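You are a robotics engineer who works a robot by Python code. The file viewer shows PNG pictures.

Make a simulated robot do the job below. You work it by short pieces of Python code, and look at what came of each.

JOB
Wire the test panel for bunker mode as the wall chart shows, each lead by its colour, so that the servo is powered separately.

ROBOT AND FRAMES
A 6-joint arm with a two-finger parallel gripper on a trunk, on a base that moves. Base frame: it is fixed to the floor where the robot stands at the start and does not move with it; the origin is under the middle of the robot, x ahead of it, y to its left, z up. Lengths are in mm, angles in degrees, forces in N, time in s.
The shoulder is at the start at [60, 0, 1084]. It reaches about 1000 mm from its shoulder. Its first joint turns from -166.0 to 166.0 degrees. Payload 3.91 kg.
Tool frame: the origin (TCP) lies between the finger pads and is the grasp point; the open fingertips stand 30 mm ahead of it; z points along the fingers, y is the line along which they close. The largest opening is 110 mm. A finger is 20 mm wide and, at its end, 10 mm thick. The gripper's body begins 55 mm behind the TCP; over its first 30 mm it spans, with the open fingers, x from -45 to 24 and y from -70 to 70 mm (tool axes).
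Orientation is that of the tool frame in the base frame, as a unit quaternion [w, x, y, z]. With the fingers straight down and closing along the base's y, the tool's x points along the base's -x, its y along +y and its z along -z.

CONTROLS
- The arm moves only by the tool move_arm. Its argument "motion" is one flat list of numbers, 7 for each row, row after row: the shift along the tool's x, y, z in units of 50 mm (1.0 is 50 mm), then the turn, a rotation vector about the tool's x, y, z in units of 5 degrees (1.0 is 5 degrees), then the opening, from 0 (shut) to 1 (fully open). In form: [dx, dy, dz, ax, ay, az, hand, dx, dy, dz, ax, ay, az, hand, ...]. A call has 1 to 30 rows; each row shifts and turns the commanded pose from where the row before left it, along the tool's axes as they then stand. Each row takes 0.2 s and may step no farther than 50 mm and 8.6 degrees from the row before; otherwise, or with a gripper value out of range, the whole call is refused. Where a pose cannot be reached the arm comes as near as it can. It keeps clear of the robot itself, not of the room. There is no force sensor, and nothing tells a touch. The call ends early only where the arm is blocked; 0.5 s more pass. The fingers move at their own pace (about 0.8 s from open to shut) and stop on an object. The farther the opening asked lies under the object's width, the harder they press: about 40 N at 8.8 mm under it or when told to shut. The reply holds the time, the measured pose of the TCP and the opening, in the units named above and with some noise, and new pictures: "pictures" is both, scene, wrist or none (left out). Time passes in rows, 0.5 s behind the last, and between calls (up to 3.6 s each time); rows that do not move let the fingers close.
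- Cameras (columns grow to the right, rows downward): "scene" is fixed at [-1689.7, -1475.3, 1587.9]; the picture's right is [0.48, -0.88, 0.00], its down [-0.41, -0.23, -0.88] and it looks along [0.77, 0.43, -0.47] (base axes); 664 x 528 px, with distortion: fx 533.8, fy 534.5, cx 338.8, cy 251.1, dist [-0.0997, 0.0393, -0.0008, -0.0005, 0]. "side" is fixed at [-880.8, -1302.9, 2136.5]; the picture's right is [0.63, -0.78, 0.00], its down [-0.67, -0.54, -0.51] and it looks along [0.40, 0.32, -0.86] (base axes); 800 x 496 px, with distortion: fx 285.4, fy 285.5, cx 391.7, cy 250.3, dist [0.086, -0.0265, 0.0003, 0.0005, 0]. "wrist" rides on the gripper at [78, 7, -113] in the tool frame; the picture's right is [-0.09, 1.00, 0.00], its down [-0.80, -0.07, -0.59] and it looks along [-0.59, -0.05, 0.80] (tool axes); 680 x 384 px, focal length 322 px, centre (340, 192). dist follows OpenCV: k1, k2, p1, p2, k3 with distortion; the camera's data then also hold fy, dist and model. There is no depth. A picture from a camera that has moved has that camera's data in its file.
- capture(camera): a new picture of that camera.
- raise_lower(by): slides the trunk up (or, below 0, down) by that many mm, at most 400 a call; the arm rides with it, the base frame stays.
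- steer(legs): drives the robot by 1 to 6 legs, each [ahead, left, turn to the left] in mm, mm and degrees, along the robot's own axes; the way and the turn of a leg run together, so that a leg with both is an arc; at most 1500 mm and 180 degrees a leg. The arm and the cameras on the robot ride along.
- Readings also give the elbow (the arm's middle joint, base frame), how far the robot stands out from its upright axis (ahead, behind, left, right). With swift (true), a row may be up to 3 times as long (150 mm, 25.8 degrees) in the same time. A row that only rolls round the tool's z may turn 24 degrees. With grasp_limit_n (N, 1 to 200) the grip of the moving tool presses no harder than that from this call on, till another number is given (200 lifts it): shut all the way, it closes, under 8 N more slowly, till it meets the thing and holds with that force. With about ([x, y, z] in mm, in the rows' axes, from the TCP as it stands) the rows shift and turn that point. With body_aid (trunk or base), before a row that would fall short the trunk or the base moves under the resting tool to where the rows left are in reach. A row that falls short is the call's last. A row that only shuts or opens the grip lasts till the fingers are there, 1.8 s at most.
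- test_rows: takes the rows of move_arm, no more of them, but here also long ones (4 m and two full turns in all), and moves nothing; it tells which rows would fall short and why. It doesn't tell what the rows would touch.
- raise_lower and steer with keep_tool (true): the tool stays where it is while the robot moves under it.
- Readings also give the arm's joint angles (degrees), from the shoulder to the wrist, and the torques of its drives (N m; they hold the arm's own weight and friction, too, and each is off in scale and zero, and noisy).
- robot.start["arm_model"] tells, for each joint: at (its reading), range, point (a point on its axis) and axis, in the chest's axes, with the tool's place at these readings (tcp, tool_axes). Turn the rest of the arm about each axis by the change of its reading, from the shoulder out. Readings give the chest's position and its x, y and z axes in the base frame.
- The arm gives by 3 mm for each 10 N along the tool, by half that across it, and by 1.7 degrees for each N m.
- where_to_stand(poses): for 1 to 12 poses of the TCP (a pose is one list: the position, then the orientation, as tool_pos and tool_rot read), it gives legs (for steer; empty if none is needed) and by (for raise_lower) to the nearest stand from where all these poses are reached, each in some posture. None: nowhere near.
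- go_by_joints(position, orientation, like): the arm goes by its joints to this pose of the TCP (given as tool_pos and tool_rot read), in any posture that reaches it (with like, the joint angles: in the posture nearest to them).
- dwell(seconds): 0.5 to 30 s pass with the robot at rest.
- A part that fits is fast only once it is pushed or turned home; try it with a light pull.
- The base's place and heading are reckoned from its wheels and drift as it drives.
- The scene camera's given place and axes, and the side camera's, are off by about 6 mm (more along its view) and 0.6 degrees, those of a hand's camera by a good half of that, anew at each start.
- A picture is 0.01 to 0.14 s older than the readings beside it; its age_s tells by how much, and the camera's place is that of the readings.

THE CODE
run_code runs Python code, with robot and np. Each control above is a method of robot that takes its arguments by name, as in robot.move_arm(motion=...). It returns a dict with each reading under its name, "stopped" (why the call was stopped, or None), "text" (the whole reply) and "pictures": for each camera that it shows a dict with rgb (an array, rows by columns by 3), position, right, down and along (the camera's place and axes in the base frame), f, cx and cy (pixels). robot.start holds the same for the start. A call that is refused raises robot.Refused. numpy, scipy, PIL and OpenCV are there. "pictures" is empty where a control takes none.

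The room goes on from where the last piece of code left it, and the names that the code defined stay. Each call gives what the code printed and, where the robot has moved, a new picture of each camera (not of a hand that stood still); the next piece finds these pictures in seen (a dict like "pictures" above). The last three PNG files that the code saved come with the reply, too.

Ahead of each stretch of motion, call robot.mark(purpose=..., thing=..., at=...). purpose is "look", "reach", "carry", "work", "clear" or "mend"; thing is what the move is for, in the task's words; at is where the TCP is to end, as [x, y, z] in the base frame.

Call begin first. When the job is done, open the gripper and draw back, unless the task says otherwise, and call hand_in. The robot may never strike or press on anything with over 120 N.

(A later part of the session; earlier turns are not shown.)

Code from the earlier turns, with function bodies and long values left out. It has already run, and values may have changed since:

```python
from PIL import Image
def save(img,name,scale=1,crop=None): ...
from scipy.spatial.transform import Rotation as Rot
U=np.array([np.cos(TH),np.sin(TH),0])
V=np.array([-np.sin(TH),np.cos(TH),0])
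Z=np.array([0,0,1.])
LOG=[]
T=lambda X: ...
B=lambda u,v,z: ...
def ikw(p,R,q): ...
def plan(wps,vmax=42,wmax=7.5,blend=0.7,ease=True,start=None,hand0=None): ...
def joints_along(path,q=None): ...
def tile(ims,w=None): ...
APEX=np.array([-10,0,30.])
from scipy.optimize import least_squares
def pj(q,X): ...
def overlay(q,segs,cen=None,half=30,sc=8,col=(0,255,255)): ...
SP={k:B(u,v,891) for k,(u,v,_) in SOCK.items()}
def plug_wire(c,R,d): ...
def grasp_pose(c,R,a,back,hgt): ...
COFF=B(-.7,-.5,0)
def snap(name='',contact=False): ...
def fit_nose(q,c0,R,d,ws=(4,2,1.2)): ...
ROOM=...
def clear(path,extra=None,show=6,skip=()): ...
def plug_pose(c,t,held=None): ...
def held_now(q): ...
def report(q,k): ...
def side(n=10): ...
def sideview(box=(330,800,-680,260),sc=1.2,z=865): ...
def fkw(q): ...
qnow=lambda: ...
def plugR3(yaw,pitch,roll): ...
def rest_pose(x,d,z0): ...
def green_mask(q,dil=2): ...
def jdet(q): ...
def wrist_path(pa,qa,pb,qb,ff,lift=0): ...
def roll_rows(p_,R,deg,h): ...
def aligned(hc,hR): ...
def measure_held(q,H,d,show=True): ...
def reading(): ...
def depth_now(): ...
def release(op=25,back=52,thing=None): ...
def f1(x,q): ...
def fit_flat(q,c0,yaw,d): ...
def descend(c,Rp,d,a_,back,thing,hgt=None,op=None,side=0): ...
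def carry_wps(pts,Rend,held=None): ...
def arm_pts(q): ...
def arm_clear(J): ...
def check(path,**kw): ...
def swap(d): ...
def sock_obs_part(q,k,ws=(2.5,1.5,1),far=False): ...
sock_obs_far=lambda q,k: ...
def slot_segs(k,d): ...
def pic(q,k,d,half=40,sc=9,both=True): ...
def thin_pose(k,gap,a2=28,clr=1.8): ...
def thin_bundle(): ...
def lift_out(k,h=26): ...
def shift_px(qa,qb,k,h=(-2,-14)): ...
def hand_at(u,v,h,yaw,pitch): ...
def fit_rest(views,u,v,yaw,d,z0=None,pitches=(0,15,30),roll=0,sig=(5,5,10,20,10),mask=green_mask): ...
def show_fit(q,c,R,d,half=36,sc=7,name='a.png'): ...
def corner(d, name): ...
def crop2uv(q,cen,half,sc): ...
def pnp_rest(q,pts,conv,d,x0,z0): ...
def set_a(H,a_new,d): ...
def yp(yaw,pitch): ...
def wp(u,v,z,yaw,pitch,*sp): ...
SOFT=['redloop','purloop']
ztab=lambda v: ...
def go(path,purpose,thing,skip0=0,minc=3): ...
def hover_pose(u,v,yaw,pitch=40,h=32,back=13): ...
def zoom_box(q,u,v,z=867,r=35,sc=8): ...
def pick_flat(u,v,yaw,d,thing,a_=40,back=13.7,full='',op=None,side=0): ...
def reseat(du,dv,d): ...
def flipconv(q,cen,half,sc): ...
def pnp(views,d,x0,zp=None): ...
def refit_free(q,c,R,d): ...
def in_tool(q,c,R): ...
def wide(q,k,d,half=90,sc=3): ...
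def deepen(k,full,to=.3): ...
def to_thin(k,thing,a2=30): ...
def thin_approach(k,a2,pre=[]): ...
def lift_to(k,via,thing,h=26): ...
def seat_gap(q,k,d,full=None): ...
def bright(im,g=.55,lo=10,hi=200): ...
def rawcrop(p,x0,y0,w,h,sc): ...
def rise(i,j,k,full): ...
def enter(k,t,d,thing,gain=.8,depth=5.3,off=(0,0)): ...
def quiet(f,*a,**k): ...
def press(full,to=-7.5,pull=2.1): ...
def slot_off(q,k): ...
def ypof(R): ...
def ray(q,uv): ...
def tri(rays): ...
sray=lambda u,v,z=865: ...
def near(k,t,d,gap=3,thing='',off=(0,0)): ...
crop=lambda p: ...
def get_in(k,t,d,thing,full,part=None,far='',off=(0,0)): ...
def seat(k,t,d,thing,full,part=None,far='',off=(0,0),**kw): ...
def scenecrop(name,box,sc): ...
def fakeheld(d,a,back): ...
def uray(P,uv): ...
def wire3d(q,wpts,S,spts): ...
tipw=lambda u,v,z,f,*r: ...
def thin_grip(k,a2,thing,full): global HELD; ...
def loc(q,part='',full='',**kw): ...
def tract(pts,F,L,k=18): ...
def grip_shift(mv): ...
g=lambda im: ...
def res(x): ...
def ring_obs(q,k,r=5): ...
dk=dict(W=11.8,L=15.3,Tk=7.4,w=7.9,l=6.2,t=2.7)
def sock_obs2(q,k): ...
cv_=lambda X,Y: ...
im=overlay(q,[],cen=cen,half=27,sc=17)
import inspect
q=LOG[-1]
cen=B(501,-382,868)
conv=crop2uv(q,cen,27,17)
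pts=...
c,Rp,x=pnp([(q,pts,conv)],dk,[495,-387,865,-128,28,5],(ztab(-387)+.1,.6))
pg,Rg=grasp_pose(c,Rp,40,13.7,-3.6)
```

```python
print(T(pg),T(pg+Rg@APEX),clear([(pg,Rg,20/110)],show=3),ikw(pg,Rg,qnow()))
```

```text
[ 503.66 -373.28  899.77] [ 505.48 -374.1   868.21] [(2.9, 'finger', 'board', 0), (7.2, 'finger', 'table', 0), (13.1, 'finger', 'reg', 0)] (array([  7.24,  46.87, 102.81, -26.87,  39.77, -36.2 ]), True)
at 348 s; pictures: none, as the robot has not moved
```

```python
q2=descend(c,Rp,dk,40,13.7,'green lead',hgt=-3.6)
loc(q2,full='ROUT RIN')
c2=fit_nose(q2,c,Rp,dk,(3,1.5,1));H0=in_tool(q2,c2,Rp)
save(tile([overlay(q2,[],cen=c2,half=34,sc=9),overlay(q2,plug_wire(c2,Rp,dk),cen=c2,half=34,sc=9)]),'a.png')
```

```text
clear [(2.9, 'finger', 'board', 0), (7.2, 'finger', 'table', 0), (13.1, 'finger', 'reg', 0)]
t 349.7 at [ 503.69 -374.48  898.5 ] err [-0.99 -1.86 -1.39] deg 0.14 open 20.5 stopped None q [  7.5  46.9 102.8 -26.8  39.5 -36.5] chestz 1085.9
loc res {'ROUT': [0.1, -0.0], 'RIN': [-0.0, -0.0]} shift [-0.5   0.05  0.23]
nose [0.32 0.14 8.48] e 0.09 rear [-0.24]
in tool [ 1.46  0.02 37.46] skew [-0.03  0.   -0.01] clear 0.2 apex [ 505.27 -374.69  867.42]
at 350 s; pictures: scene, wrist, side, a.png
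```

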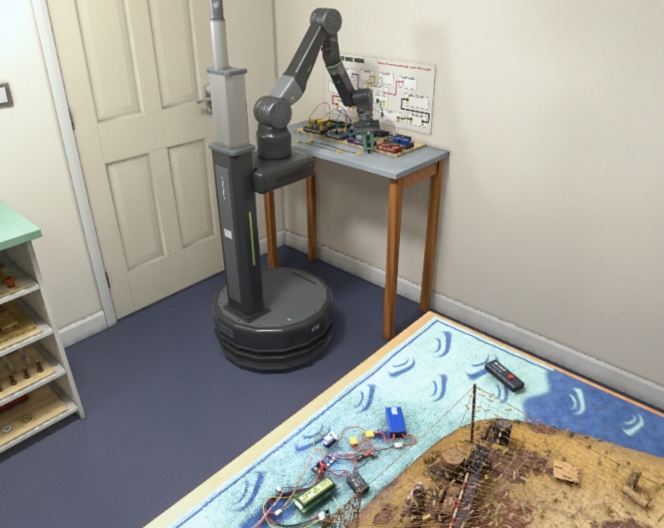

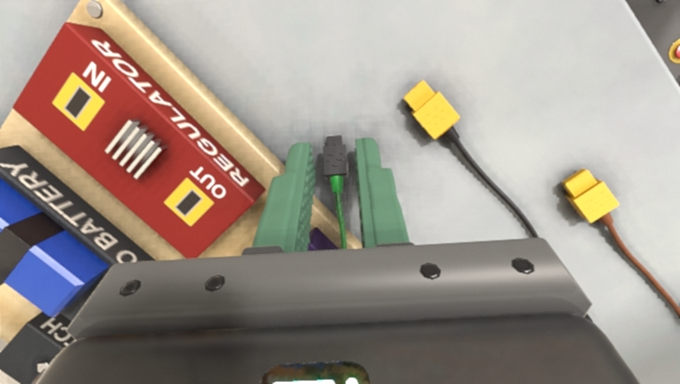

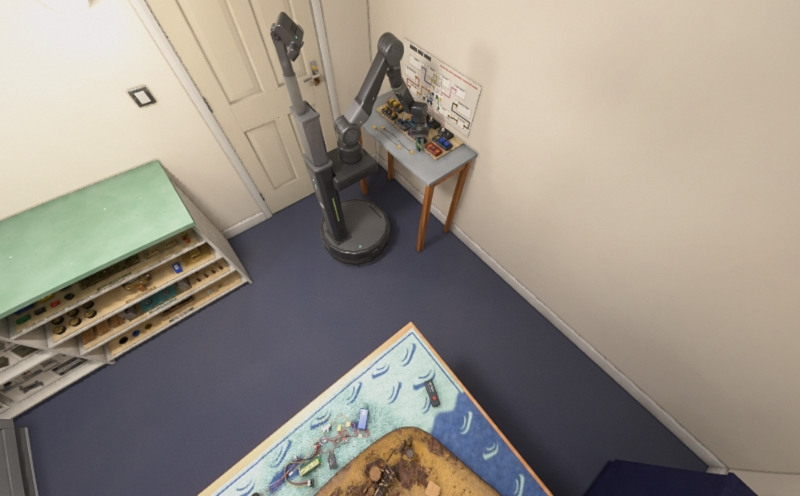

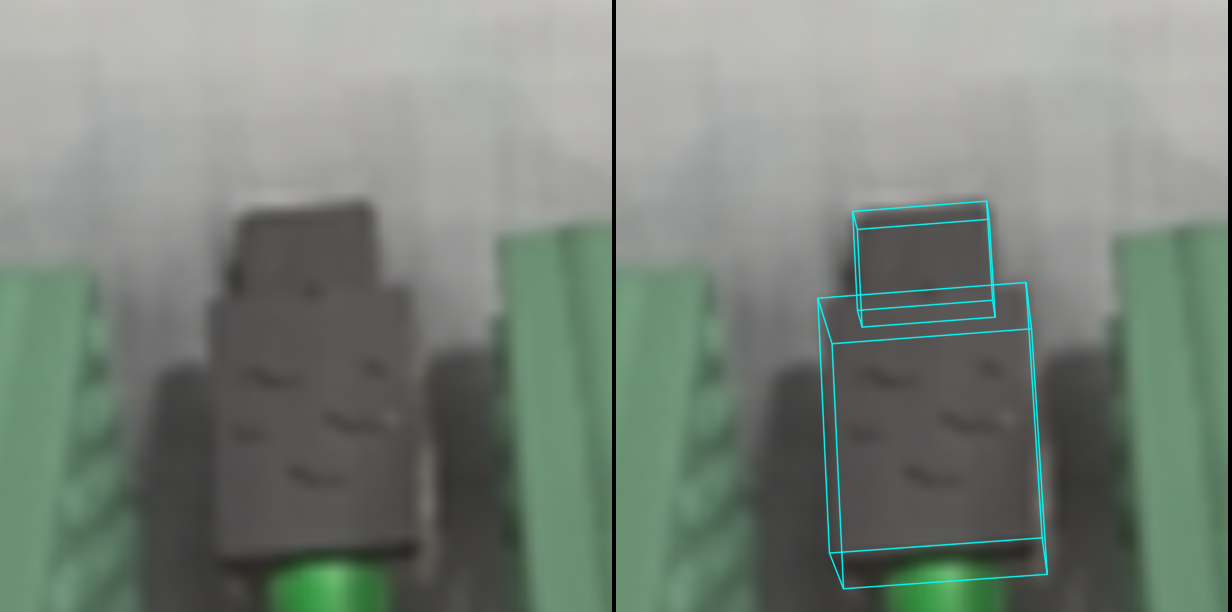

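```python
mv=-.7*Rp[:,0]
grip_shift(mv);H0=(H0[0]-q2['hR'].T@mv,H0[1])
q3=snap('green 2 shut');loc(q3,full='ROUT RIN');HELD=measure_held(q3,H0,dk)
```

```text
t 350.8 at [ 503.71 -373.25  900.1 ] err [-1.32 -1.1  -0.17] deg 0.14 open 10.8 stopped None q [  7.4  46.9 102.5 -26.7  39.8 -36.7] chestz 1085.9
loc res {'ROUT': [-0.0, -0.0], 'RIN': [0.0, 0.0]} shift [ 0.13 -0.27 -0.34]
nose [-0.36 -0.12  8.2 ] e 0.07 rear [-0.23]
held [ 1.68  0.02 37.73] a=40.1 finger clearance 0.6
at 351 s; pictures: scene, wrist, side, a.png
```

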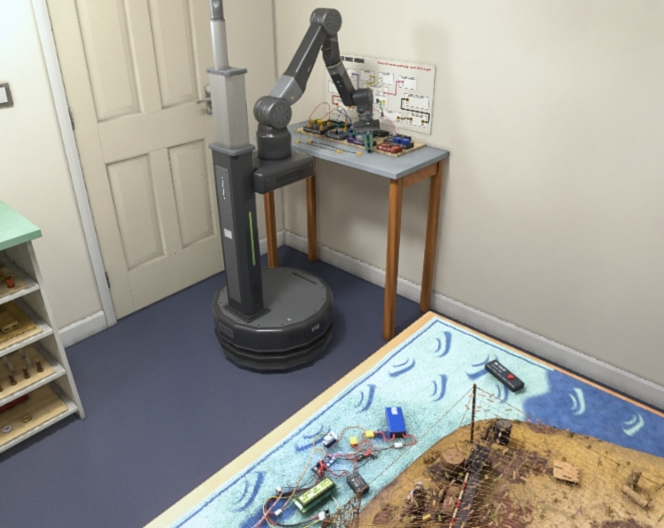

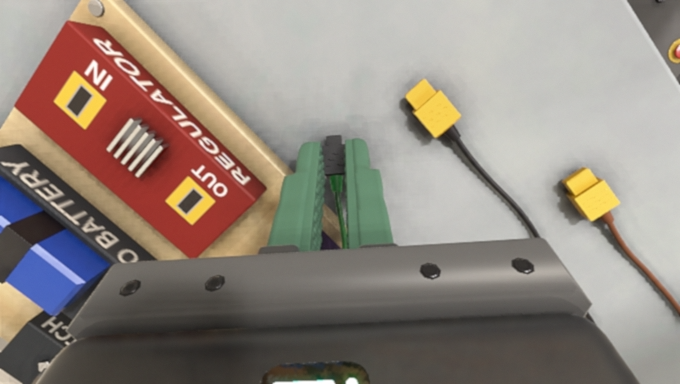

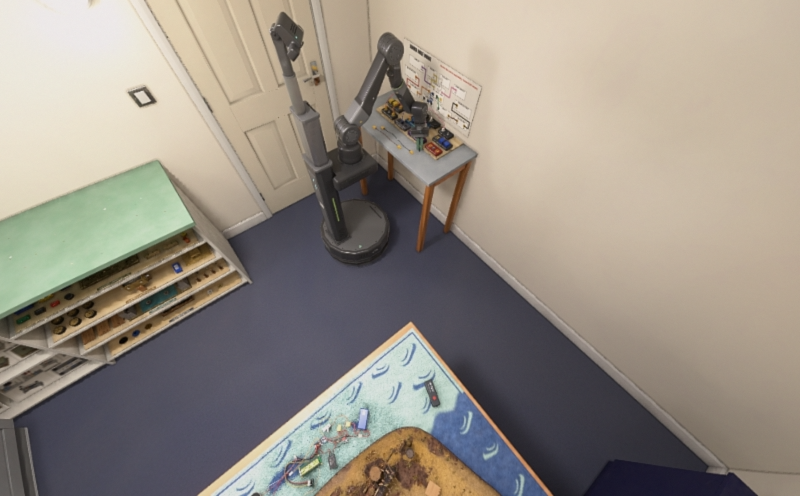

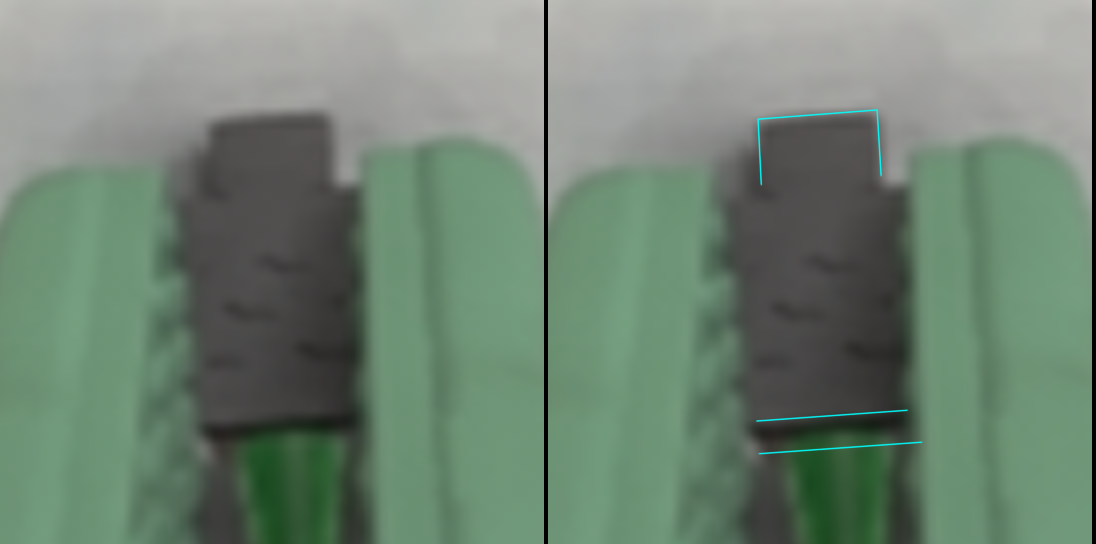

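```python
print(list(ROOM.keys()) if isinstance(ROOM,dict) else [r[0] for r in ROOM]);print(SOFT)
c0=held_now(q3)[0]
a,R=plug_pose(SP['SERVO']+25*Z,-V)
wps=carry_wps([(c0+B(0,0,25),0,.7),(B(535,-350,940),.35),(B(592,-285,952),.8),(B(614,-230,938),1)],R)+[(a-COFF,R,None,.5)]
path=plan(wps,vmax=35,wmax=8);print(len(path));print(check(path,skip=SOFT));print(check(path,skip=()))
print(joints_along(path) if True else 0)
```

```text
['table', 'board', 'wall', 'swmod', 'toggle', 'recv', 'servo', 'horn', 'reg', 'sink', 'batmod', 'bat', 'ctrl', 'sbatmod', 'sbat', 'disp', 'lcd', 'sens', 'dome', 'spk', 'msw', 'tog2', 'lwall', 'redloop', 'purloop', 'yelloop', 'svbody', 'whiloop', 'pinloop', 'oraloop', 'bluplug', 'bluloop']
['redloop', 'purloop', 'yelloop', 'whiloop', 'pinloop', 'oraloop', 'bluplug', 'bluloop']
13
13 rows; nan 0 end q [  12.   52.   74.   42.   70. -123.] margin [149.  66.  50. 122.  43.  49.] forearm: wall 66, above 1015 25
  clear [(11.0, 'finger', 'board', 0), (19.1, 'finger', 'servo', 1), (19.5, 'finger', 'table', 0), (20.4, 'finger', 'reg', 0)]
(np.True_, 11.0)
13 rows; nan 0 end q [  12.   52.   74.   42.   70. -123.] margin [149.  66.  50. 122.  43.  49.] forearm: wall 66, above 1015 25
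  clear [(-24.7, 'back', 'pinloop', 12), (-23.7, 'body', 'pinloop', 12), (2.4, 'wrist', 'pinloop', 12), (8.1, 'body', 'whiloop', 12)]
(np.True_, -24.7)
[[   7.12   45.4   102.23  -25.35   41.42  -38.07]
 [   7.56   42.94  100.99  -20.71   43.11  -44.69]
 [   8.65   40.54   98.48  -12.33   44.99  -56.53]
 [  10.11   38.84   95.37   -3.53   47.9   -68.71]
 [  11.59   38.21   92.01    4.72   51.43  -79.8 ]
 [  12.84   38.9    88.63   12.3    54.91  -89.55]
 [  13.93   40.29   85.28   19.07   58.67  -98.08]
 [  14.9    42.11   81.81   25.3    63.03 -105.78]
 [  15.29   44.43   78.63   31.09   67.19 -112.49]
 [  14.79   47.19   76.12   36.45   70.33 -118.18]
 [  13.81   49.71   74.54   40.16   71.74 -121.85]
 [  12.91   51.14   74.19   41.47   71.11 -122.9 ]
 [  12.37   51.81   74.21   41.84   70.32 -123.06]]
at 351 s; pictures: none, as the robot has not moved
```

```python
for k in ('pinloop','whiloop','bluloop','bluplug','oraloop'): print(k,ROOM[k])
print(T(a),np.round(np.array([T(B(0,0,0)+R[:,i])-T(B(0,0,0)) for i in range(3)]),2))
print([ (i,l.get('name')) for i,l in enumerate(LOG)][-30:])
```

```text
pinloop (655, 740, -362, -235, 800, 1030)
whiloop (655, 740, -240, -150, 800, 1005)
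bluloop (548, 626, -185, -125, 800, 1010)
bluplug (548, 564, -143, -133, 800, 945)
oraloop (552, 640, -146, -25, 800, 1020)
[ 618.96 -236.6   946.74] [[ 0.   -0.76 -0.64]
 [-1.    0.    0.  ]
 [ 0.    0.64 -0.76]]
[(146, 'press'), (147, 'pull'), (148, 'blue R hover'), (149, 'blue lead down'), (150, 'blue R shut'), (151, 'CH2 hover'), (152, 'CH2 near'), (153, 'entered'), (154, 'press'), (155, 'pull'), (156, 'blue L hover'), (157, 'blue lead down'), (158, 'blue L shut'), (159, 'RADIO hover'), (160, 'RADIO near'), (161, 'entered'), (162, 'entered'), (163, 'press'), (164, 'pull'), (165, 'green hover'), (166, 'green lead down'), (167, 'green lead shut'), (168, 'SIG hover'), (169, 'SIG near'), (170, 'entered'), (171, 'press'), (172, 'pull'), (173, 'green 2 hover'), (174, 'green lead down'), (175, 'green 2 shut')]
at 351 s; pictures: none, as the robot has not moved
```

```python
def up(q,sc=1.5):
    im=bright(q['rgb'],.8,5,245);return np.array(Image.fromarray(np.asarray(im)).resize((int(680*sc),int(384*sc)),Image.LANCZOS))
from PIL import Image
save(np.vstack([up(LOG[151]),up(LOG[159])]),'a.png');save(np.vstack([up(LOG[168]),up(LOG[163])]),'b.png')
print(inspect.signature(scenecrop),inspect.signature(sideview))
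```

```text
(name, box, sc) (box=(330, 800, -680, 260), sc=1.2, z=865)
at 351 s; pictures: a.png, b.png
```

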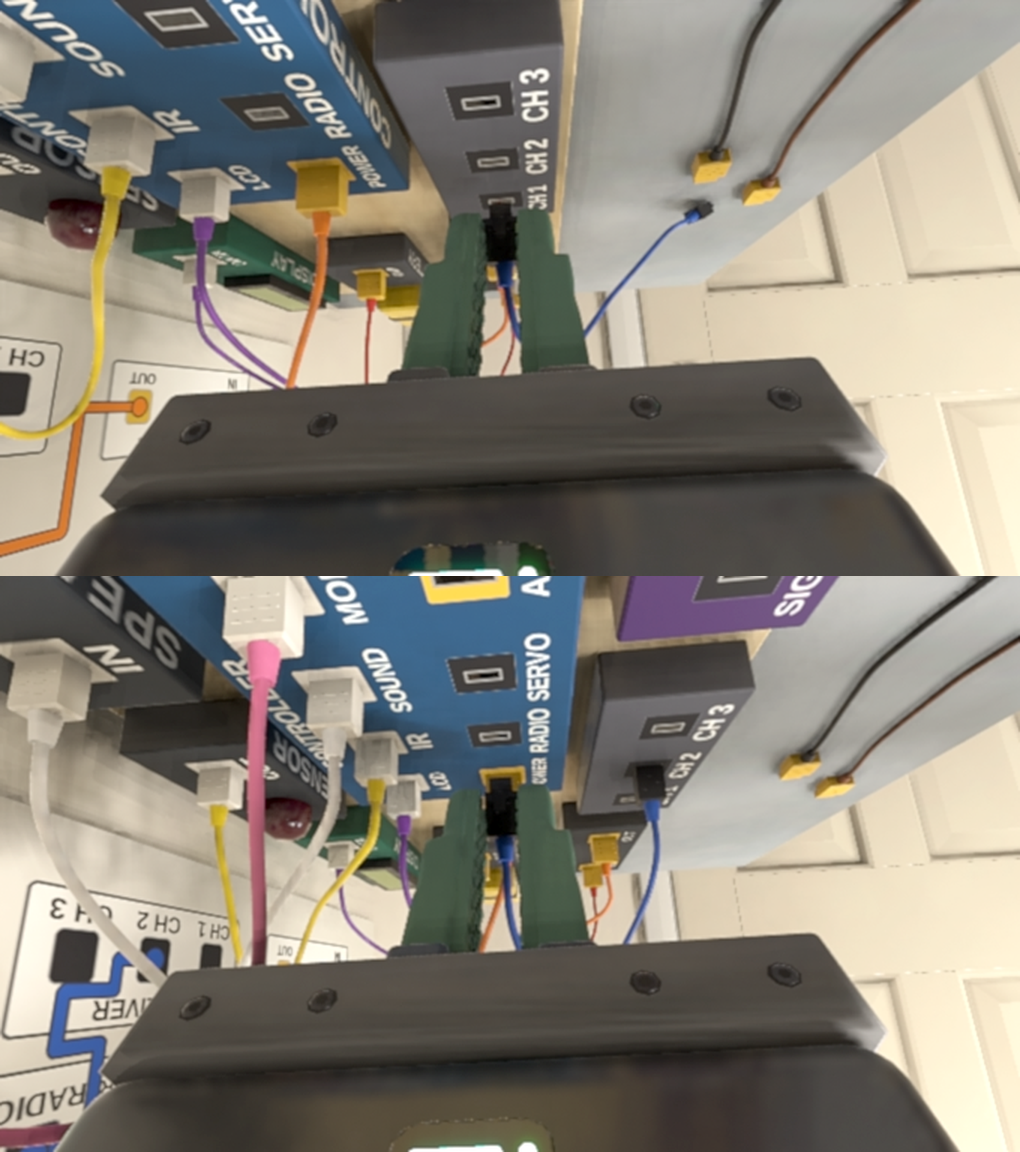

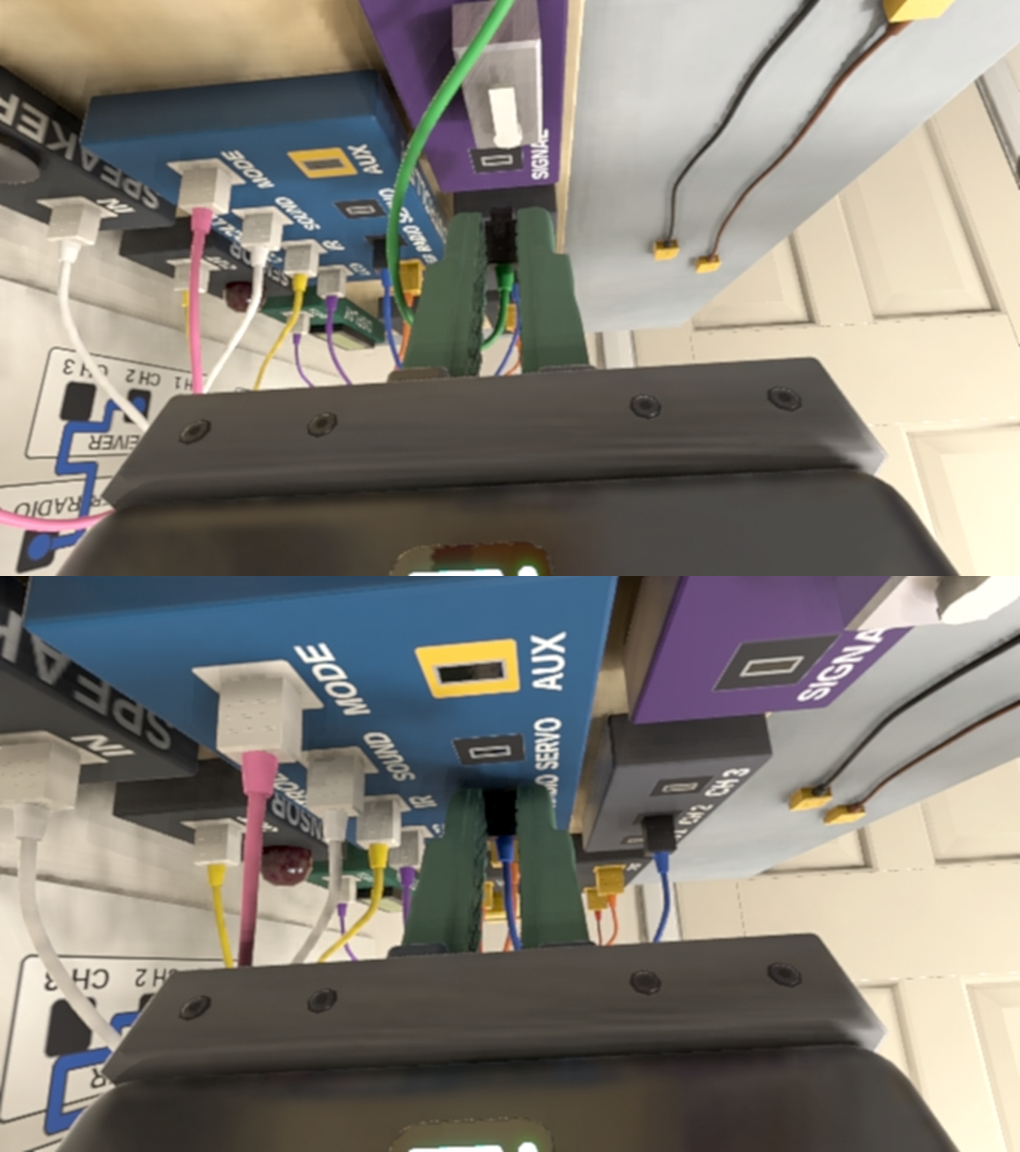

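```python
wps=carry_wps([(c0+B(0,0,25),0,.7),(B(535,-350,940),.35),(B(586,-283,952),.8),(B(606,-228,940),1,.8)],R)+[(a-COFF,R,None,.5)]
go(plan(wps,vmax=35,wmax=8),'carry','green lead',1)
q=snap('SERVO hover');save(up(q,2),'b.png')
```

```text
12 rows; nan 0 end q [  12.   52.   74.   42.   70. -123.] margin [149.  66.  51. 122.  43.  49.] forearm: wall 66, above 1015 50
  clear [(18.8, 'finger', 'servo', 0), (21.4, 'finger', 'reg', 0), (25.4, 'finger', 'ctrl', 11)]
  soft [(-24.7, 'back', 'pinloop', 11), (-23.7, 'body', 'pinloop', 11), (2.4, 'wrist', 'pinloop', 11)]
t 353.9 at [ 618.81 -239.58  946.6 ] err [-0.86 -3.48 -0.14] deg 0.18 open 10.6 stopped None q [  12.6   51.6   74.4   41.7   70.3 -123.2] chestz 1085.9
at 354 s; pictures: scene, wrist, side, b.png
```

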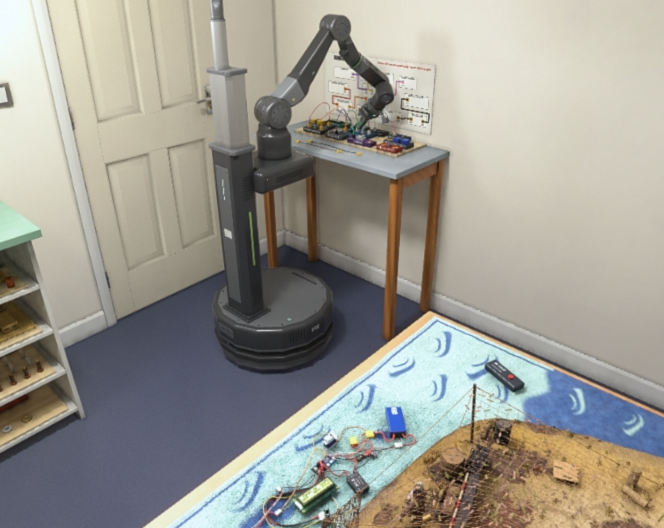

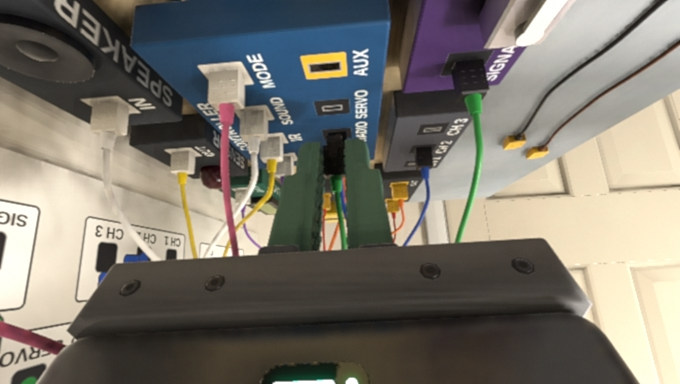

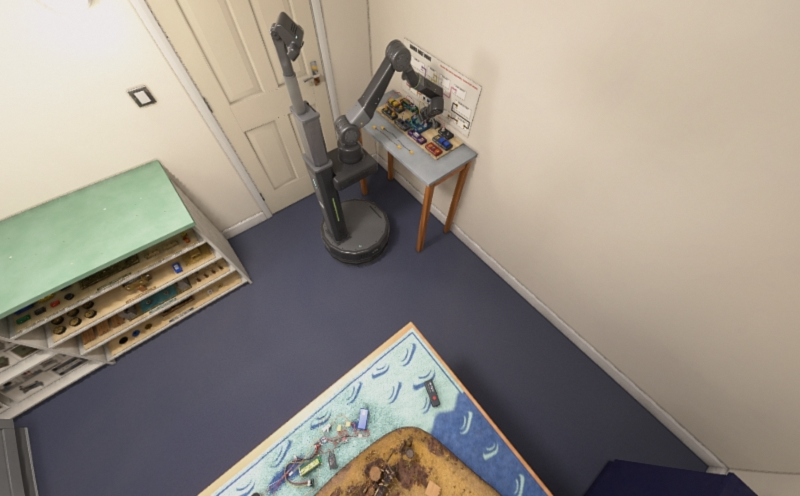

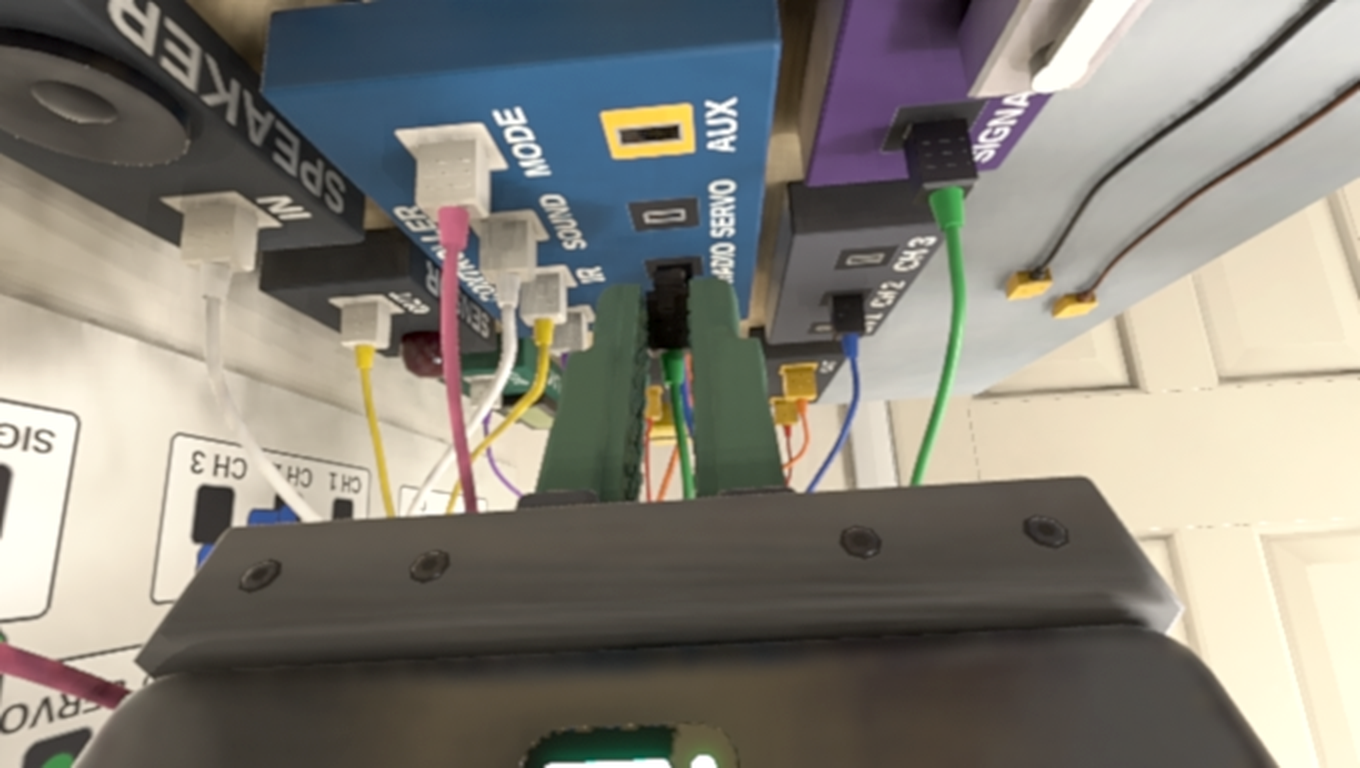

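```python
loc(q,full='AUX SERVO CH3 MODE/p');report(q,'SERVO')
Rs=np.column_stack([-Z,np.cross(-V,-Z),-V]);print(np.linalg.det(Rs))
def seatview(q,k,d,half=34,sc=9):
    cen=SP[k]+6*Z
    return tile([np.asarray(bright(np.asarray(overlay(q,[],cen=cen,half=half,sc=sc)),.55,5,200)),overlay(q,plug_wire(SP[k],Rs,d),cen=cen,half=half,sc=sc)])
save(seatview(q,'SIG',dk),'a.png');save(crop(q),'b.png')
```

```text
loc res {'AUX': [0.1, 0.1], 'SERVO': [-0.0, 0.1], 'CH3': [-0.0, -0.0], 'MODE': [-0.0, -0.3]} shift [-0.02 -0.36 -0.2 ]
plug-sock [-0.02 -1.92 24.13] cmd-hand [0.74 2.36 0.82] tilt [-0.12  0.02 -0.06] torq [-0.3, -26.25, 0.9, -4.66, -0.4, 0.18, -0.04]
1.0
at 354 s; pictures: a.png, b.png
```

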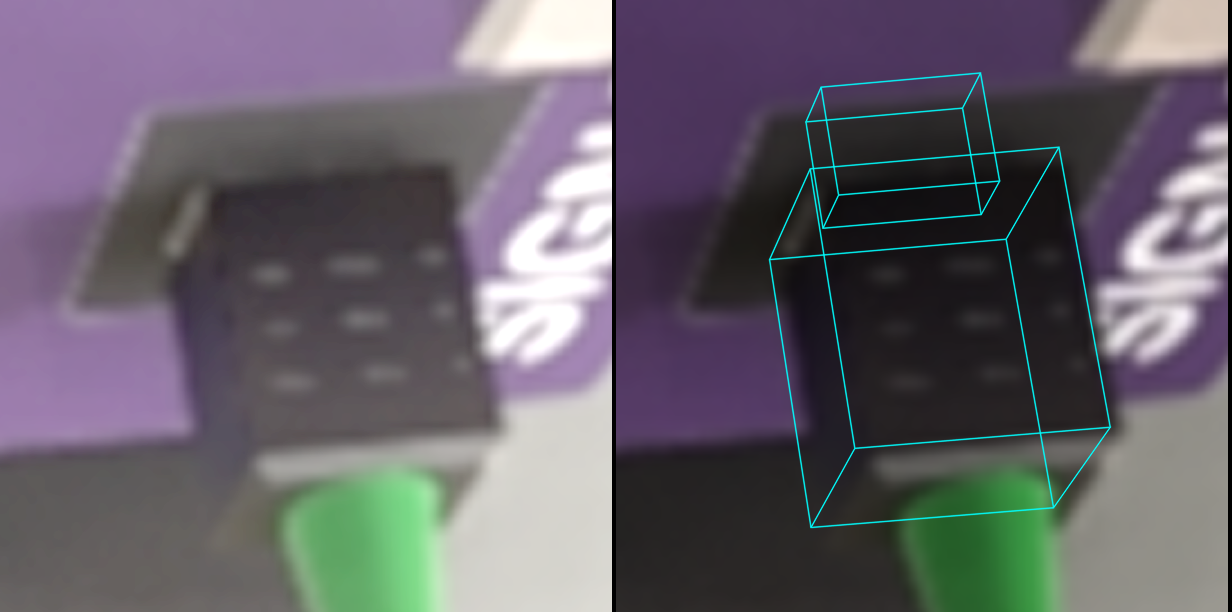

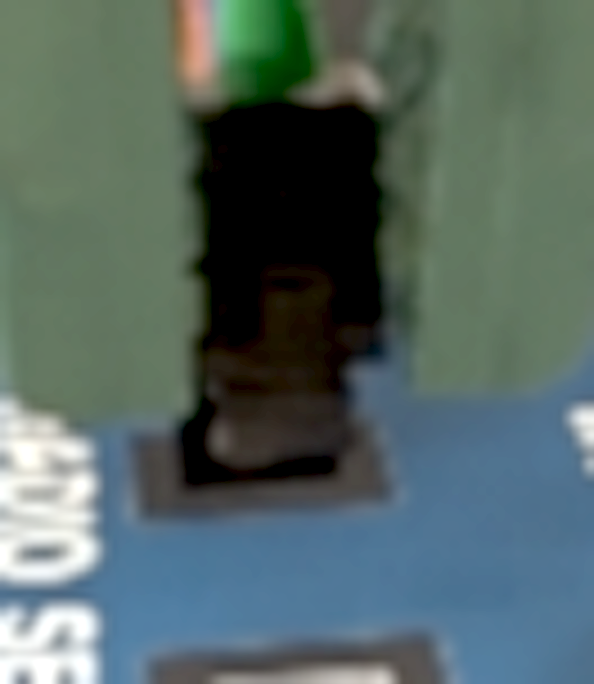

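```python
def rect(c,a,b): 
    P=[c+a*U*i+b*V*j for i,j in((1,1),(1,-1),(-1,-1),(-1,1))];return [(P[i],P[(i+1)%4]) for i in range(4)]
def sv2(q,k,d,half=34,sc=9,dz=0,col=(10.5,8)):
    cen=SP[k]+6*Z;qq=dict(q);qq['rgb']=np.asarray(bright(q['rgb'],.55,5,200))
    return tile([overlay(qq,[],cen=cen,half=half,sc=sc),overlay(qq,plug_wire(SP[k]+dz*Z,Rs,d)+rect(SP[k],*col)+rect(SP[k]+.4*Z,5.7,2.8),cen=cen,half=half,sc=sc)])
save(np.vstack([np.asarray(sv2(q,'SIG',dk)),np.asarray(sv2(LOG[163],'CH2',dk))]),'a.png')
save(np.vstack([np.asarray(sv2(q,'CH2',dk,half=17,sc=18)),np.asarray(sv2(q,'SERVO',dk))]),'b.png')
```

```text
at 354 s; pictures: a.png, b.png
```

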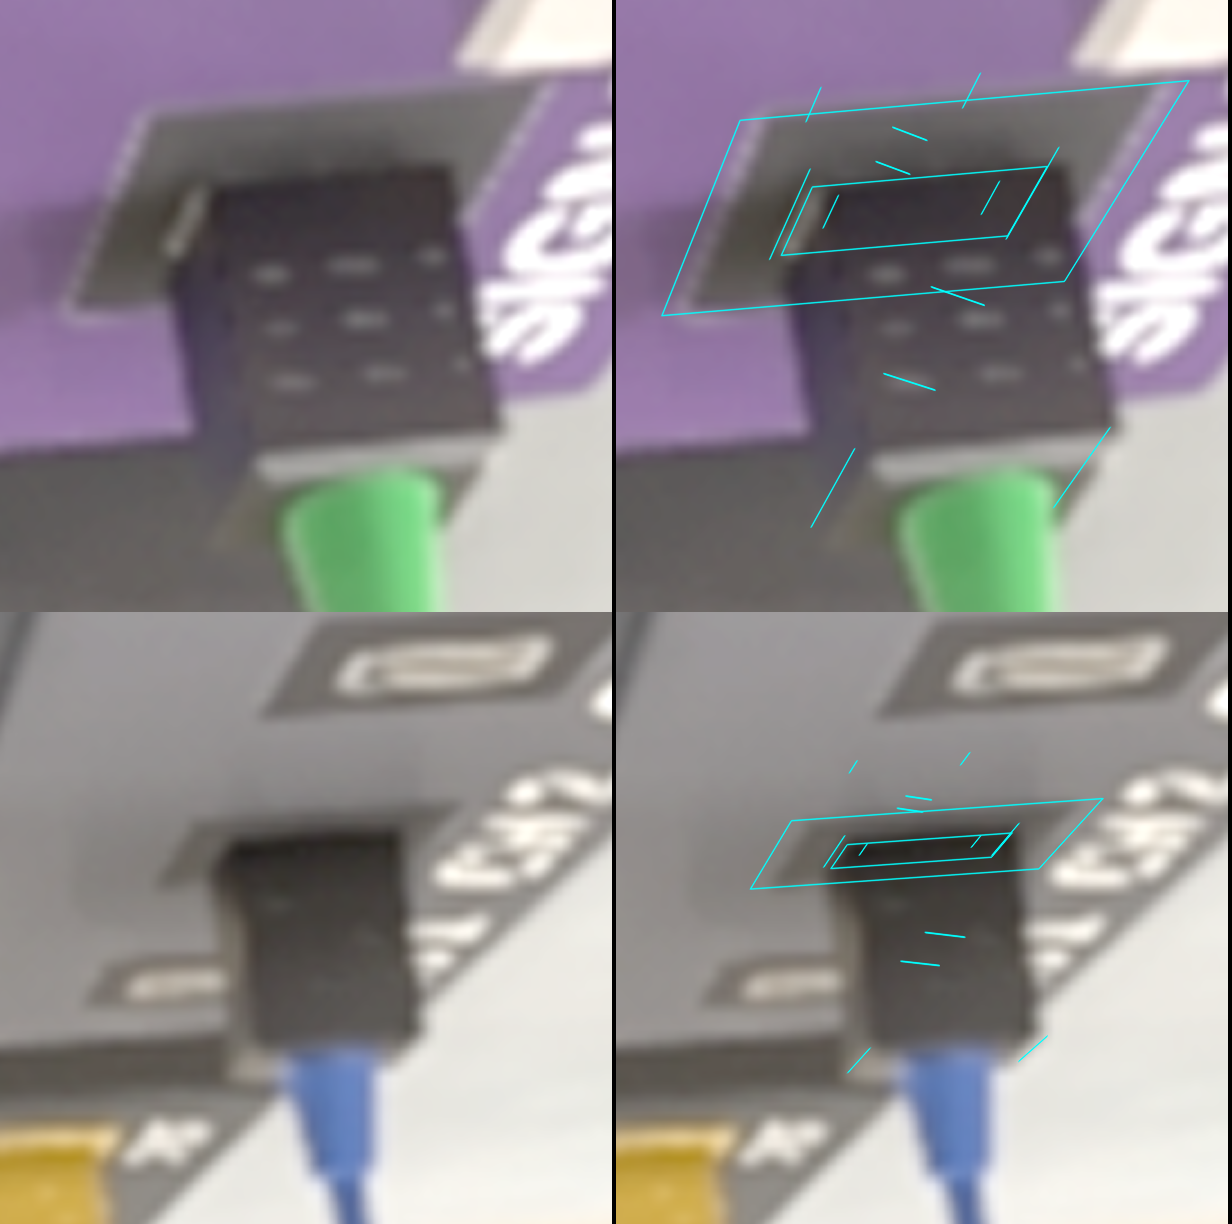

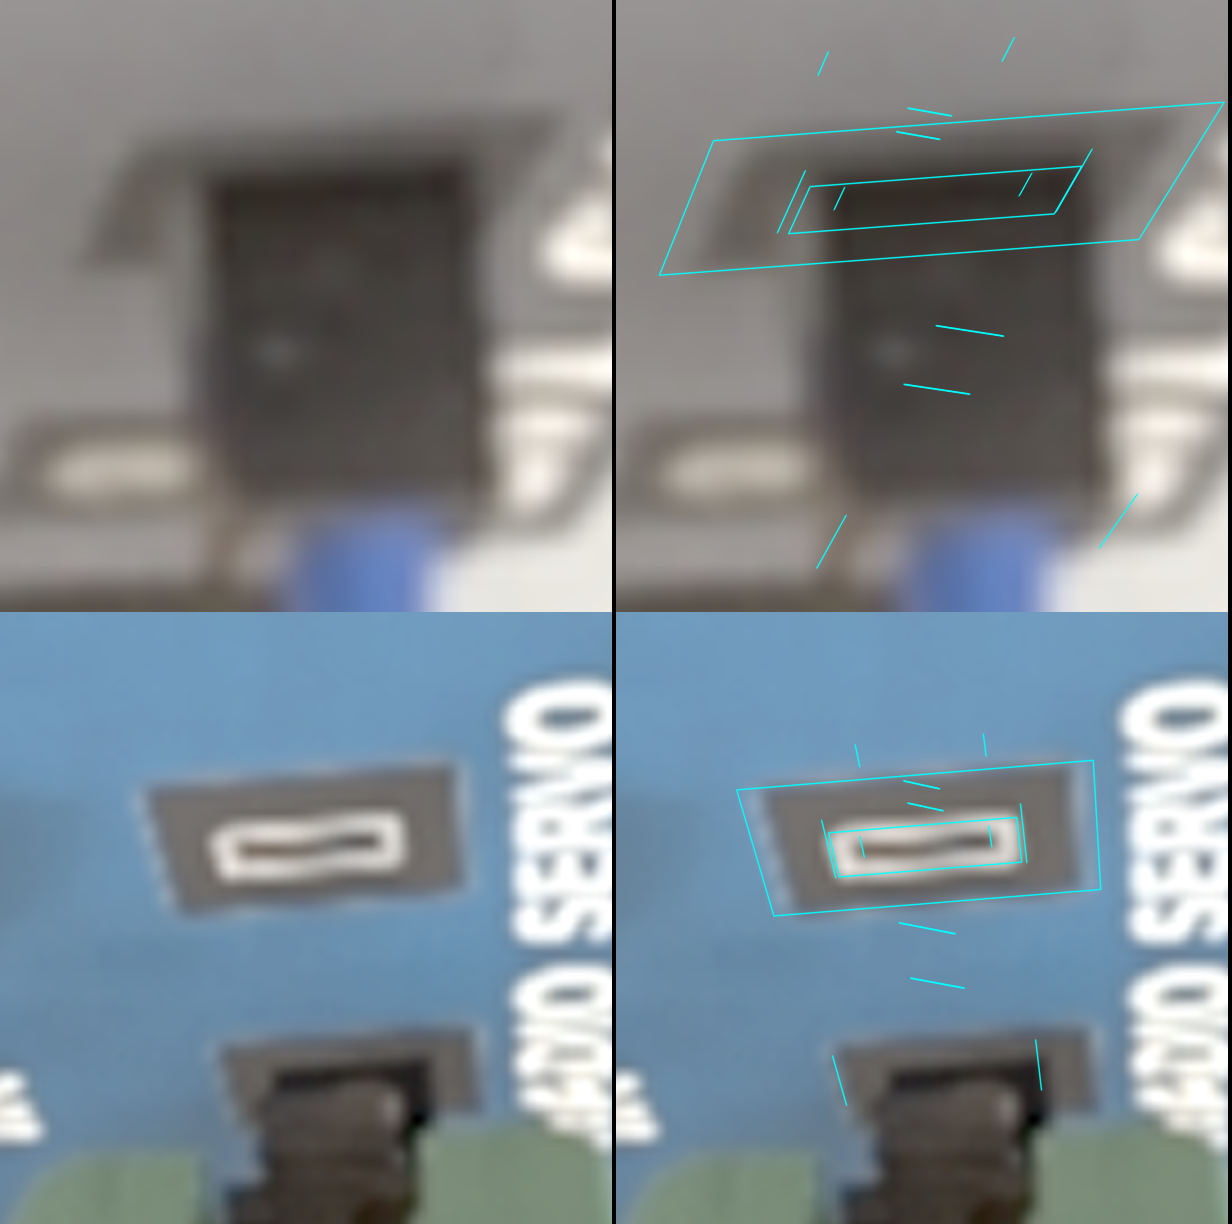

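```python
for i in (153,154,155,161,162,163,164,169,170,171,172):
    l=LOG[i];print(i,l.get('name'),'hand',np.round(T(l['hp']),2),'cp',np.round(T(l['cp']),2),{k:l[k] for k in l if k in('open','torq')})
print(LOG[171].keys())
cen=SP['SIG']+6*Z;qq=dict(q);qq['rgb']=np.asarray(bright(q['rgb'],.5,5,170))
save(overlay(qq,[],cen=cen,half=34,sc=16),'a.png')
print(T(SP['SIG']),T(SP['CH2']),T(SP['CH3']),T(SP['SERVO']))
```

```text
153 entered hand [ 555.71 -161.39  923.77] cp [ 557.64 -160.39  923.65] {'open': 10.7}
154 press hand [ 555.55 -161.78  921.1 ] cp [ 557.64 -160.39  915.15] {'open': 10.7}
155 pull hand [ 555.68 -161.23  921.72] cp [ 557.64 -160.39  924.19] {'open': 10.7}
161 entered hand [ 619.28 -200.68  927.46] cp [ 620.67 -198.86  924.14] {'open': 10.9}
162 entered hand [ 618.55 -200.73  925.94] cp [ 619.97 -198.46  924.54] {'open': 10.9}
163 press hand [ 618.55 -201.01  921.69] cp [ 619.97 -198.46  915.64] {'open': 10.9}
164 pull hand [ 618.67 -200.44  922.44] cp [ 619.97 -198.46  924.95] {'open': 10.9}
169 SIG near hand [ 555.71 -267.3   931.89] cp [ 556.88 -265.36  932.08] {'open': 10.9}
170 entered hand [ 555.39 -265.37  926.66] cp [ 557.06 -264.29  924.53] {'open': 10.9}
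171 press hand [ 556.05 -264.9   921.94] cp [ 557.06 -264.29  916.03] {'open': 10.9}
172 pull hand [ 555.82 -264.44  922.66] cp [ 557.06 -264.29  924.93] {'open': 10.9}
dict_keys(['position', 'right', 'down', 'along', 'f', 'cx', 'cy', 'age_s', 'rgb', 'noise', 'tp', 'tR', 'cp', 'cR', 'q', 'open', 'name', 'chest', 'rp', 'rR', 'contact', 'hp', 'hR'])
[ 555.85 -243.55  891.77] [ 555.69 -137.99  891.78] [ 555.81 -173.91  891.83] [ 618.94 -213.59  891.8 ]
at 354 s; pictures: a.png
```

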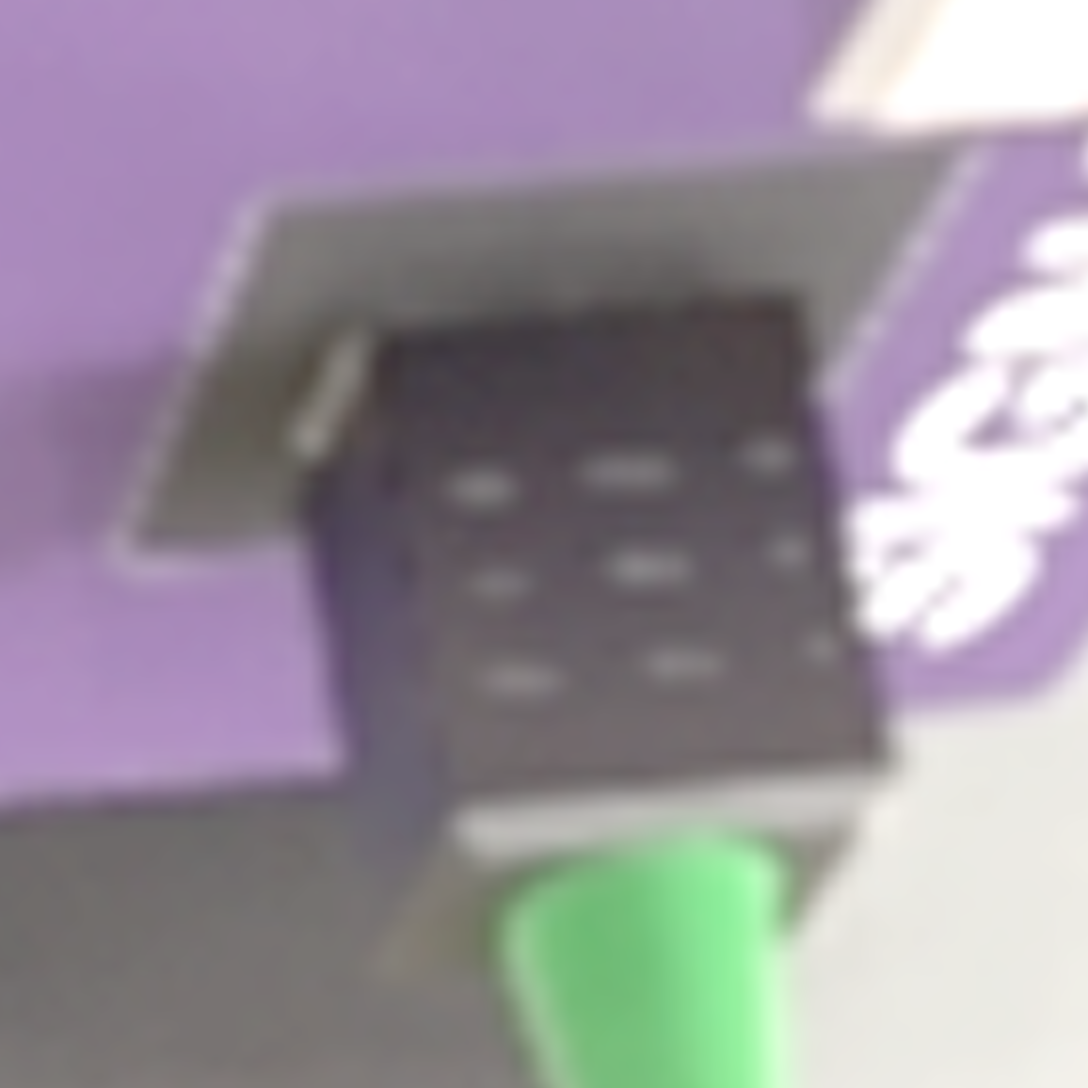

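```python
conv=crop2uv(q,cen,34,16)
def bp(q,uv,z):
    d=q['along']+q['right']*(uv[0]-q['cx'])/q['f']+q['down']*(uv[1]-q['cy'])/q['f'];return q['position']+d*(z-q['position'][2])/d[2]
```

```text
at 354 s; pictures: none, as the robot has not moved
```

```python
def onz(q,uv,z):
    o,d=ray(q,uv);return T(o+d*(z-o[2])/d[2])
for uv in ((268,203),(980,133),(125,555)): print(onz(q,conv(*uv),891.8)-T(SP['SIG']))
print('rim',[np.round(onz(q,conv(*uv),892.0)-T(SP['SIG']),2) for uv in((352,335),(300,450))])
print(T(q['position'])-T(SP['SIG']))
P={(1,-1,0):(372,338),(-1,-1,0):(800,293),(1,1,0):(300,490),(1,-1,1):(445,810),(-1,-1,1):(893,773),(1,1,1):(375,975)}
def rs(x,fix=False):
    c=SP['SIG']+B(x[0],x[1],x[2])-B(0,0,0);Rr=Rot.from_rotvec(x[3]*U+x[4]*V,degrees=True).as_matrix()
    X=np.array([c+Rr@(k[0]*x[5]/2*U+k[1]*x[6]/2*V+k[2]*x[7]*Z) for k in P])
    return np.concatenate([(pj(q,X)-np.array([conv(*v) for v in P.values()])).ravel()/.5,[x[0]/.3,x[1]/.3,x[3]/2,x[4]/2,(x[5]-12)/.5,(x[6]-7.4)/.5,(x[7]-15.3)/.6]])
o=least_squares(rs,[0,0,0,0,0,12,7.4,15.3]);print(o.x,np.abs(o.fun).max())
```

```text
[ 9.32 -8.3   0.03]
[-9.26 -8.61  0.03]
[9.25 7.84 0.03]
rim [array([ 5.47, -2.39,  0.23]), array([5.46, 2.91, 0.23])]
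[  53.61 -131.13   87.34]
[-0.27 -0.1   1.2   1.19 -0.05 11.65  7.48 15.07] 1.5256997694098686
at 354 s; pictures: none, as the robot has not moved
```

```python
cen2=SP['CH2']+6*Z
ims=[]
for i in (159,163):
    qq=dict(LOG[i]);qq['rgb']=np.asarray(bright(LOG[i]['rgb'],.6,5,170));ims.append(overlay(qq,[],cen=cen2,half=24,sc=14))
    print(T(LOG[i]['position'])-T(SP['CH2']))
save(tile(ims),'a.png')
ims=[]
for i in (165,166,168):
  for k in ('CH2','RADIO'):
    print(i,k,pj(LOG[i],SP[k]),T(LOG[i]['position'])-T(SP[k]))
```

```text
[  52.55 -198.89   87.18]
[  52.96 -199.86   60.3 ]
165 CH2 [[1699.34  418.55]] [ -68.98 -456.42  158.38]
165 RADIO [[1826.1   676.81]] [-132.13 -416.73  158.37]
166 CH2 [[2241.38  507.81]] [ -70.64 -455.01  128.03]
166 RADIO [[2567.68  919.71]] [-133.79 -415.32  128.02]
168 CH2 [[342.71 172.38]] [ -10.24 -262.58   99.98]
168 RADIO [[257.31 160.16]] [ -73.39 -222.89   99.97]
at 354 s; pictures: a.png
```

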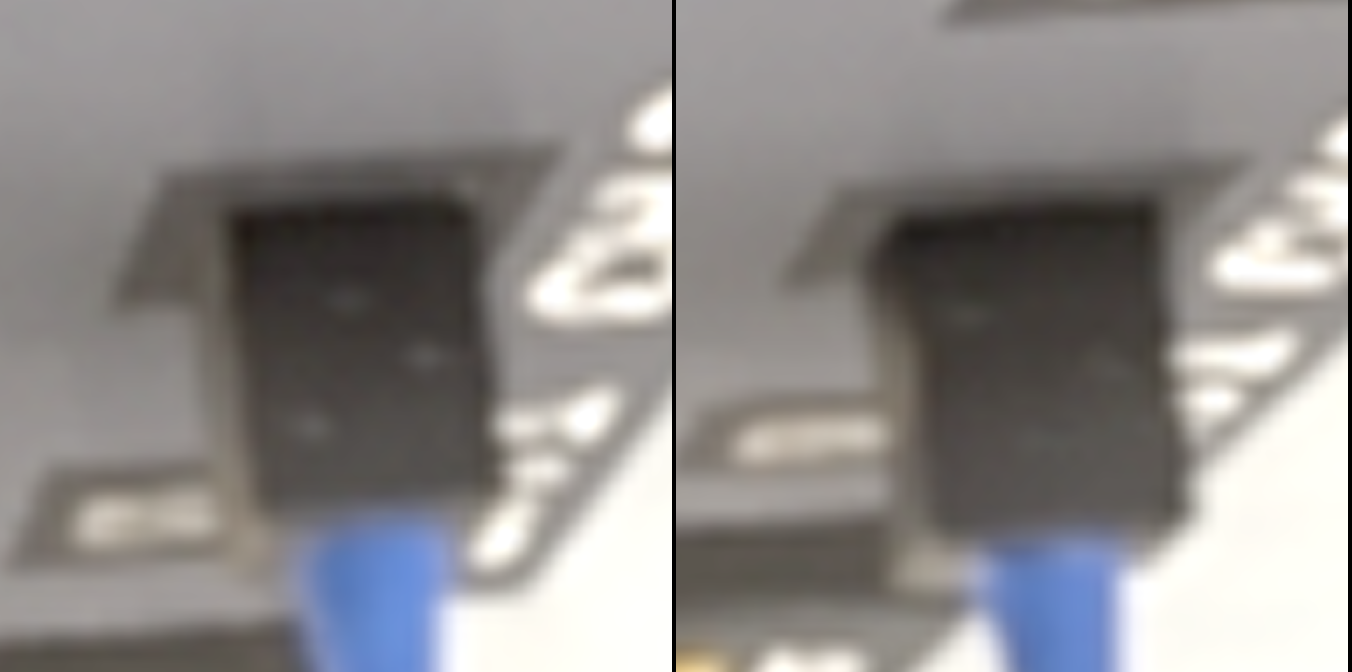

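```python
def gapfit(q,k,conv,C,P,dims=(11.7,7.4,15.1),col=(9.27,8.1)):
    def rs(x):
        s=SP[k]+x[6]*U+x[7]*V;c=s+x[0]*U+x[1]*V+x[2]*Z;Rr=Rot.from_rotvec(x[3]*U+x[4]*V,degrees=True).as_matrix()
        X=np.array([c+Rr@(j[0]*dims[0]/2*U+j[1]*dims[1]/2*V+j[2]*(dims[2]+x[5])*Z) for j in P]+[s+j[0]*col[0]*U+j[1]*col[1]*V for j in C])
        return np.concatenate([(pj(q,X)-np.array([conv(*v) for v in [*P.values(),*C.values()]])).ravel()/.5,[x[0]/.3,x[1]/.3,x[3]/2,x[4]/2,x[5]/.3]])
    o=least_squares(rs,np.zeros(8));print(k,'gap %.2f'%o.x[2],o.x,np.abs(o.fun).max().round(1))
gapfit(q,'SIG',conv,{(1,-1):(268,203),(-1,-1):(980,133),(1,1):(125,555)},P)
gapfit(LOG[159],'CH2',crop2uv(LOG[159],cen2,24,14),{(1,-1):(168,178),(-1,-1):(562,147),(1,1):(112,305)},{(1,-1,0):(228,212),(-1,-1,0):(468,195),(1,-1,1):(258,520),(-1,-1,1):(500,500),(1,1,1):(230,575)})
ims=[]
for i in (170,171,172): ims.append(np.asarray(bright(np.asarray(rawcrop(LOG[i],303,106,70,80,6)),.6,15,200)))
save(tile(ims),'a.png')
```

```text
SIG gap 1.35 [-0.16 -0.04  1.35  1.24 -0.01 -0.05 -0.04 -0.29] 1.6
CH2 gap 0.05 [ 0.03  0.06  0.05 -0.44  0.32 -0.02 -0.25  0.86] 2.1
at 354 s; pictures: a.png
```

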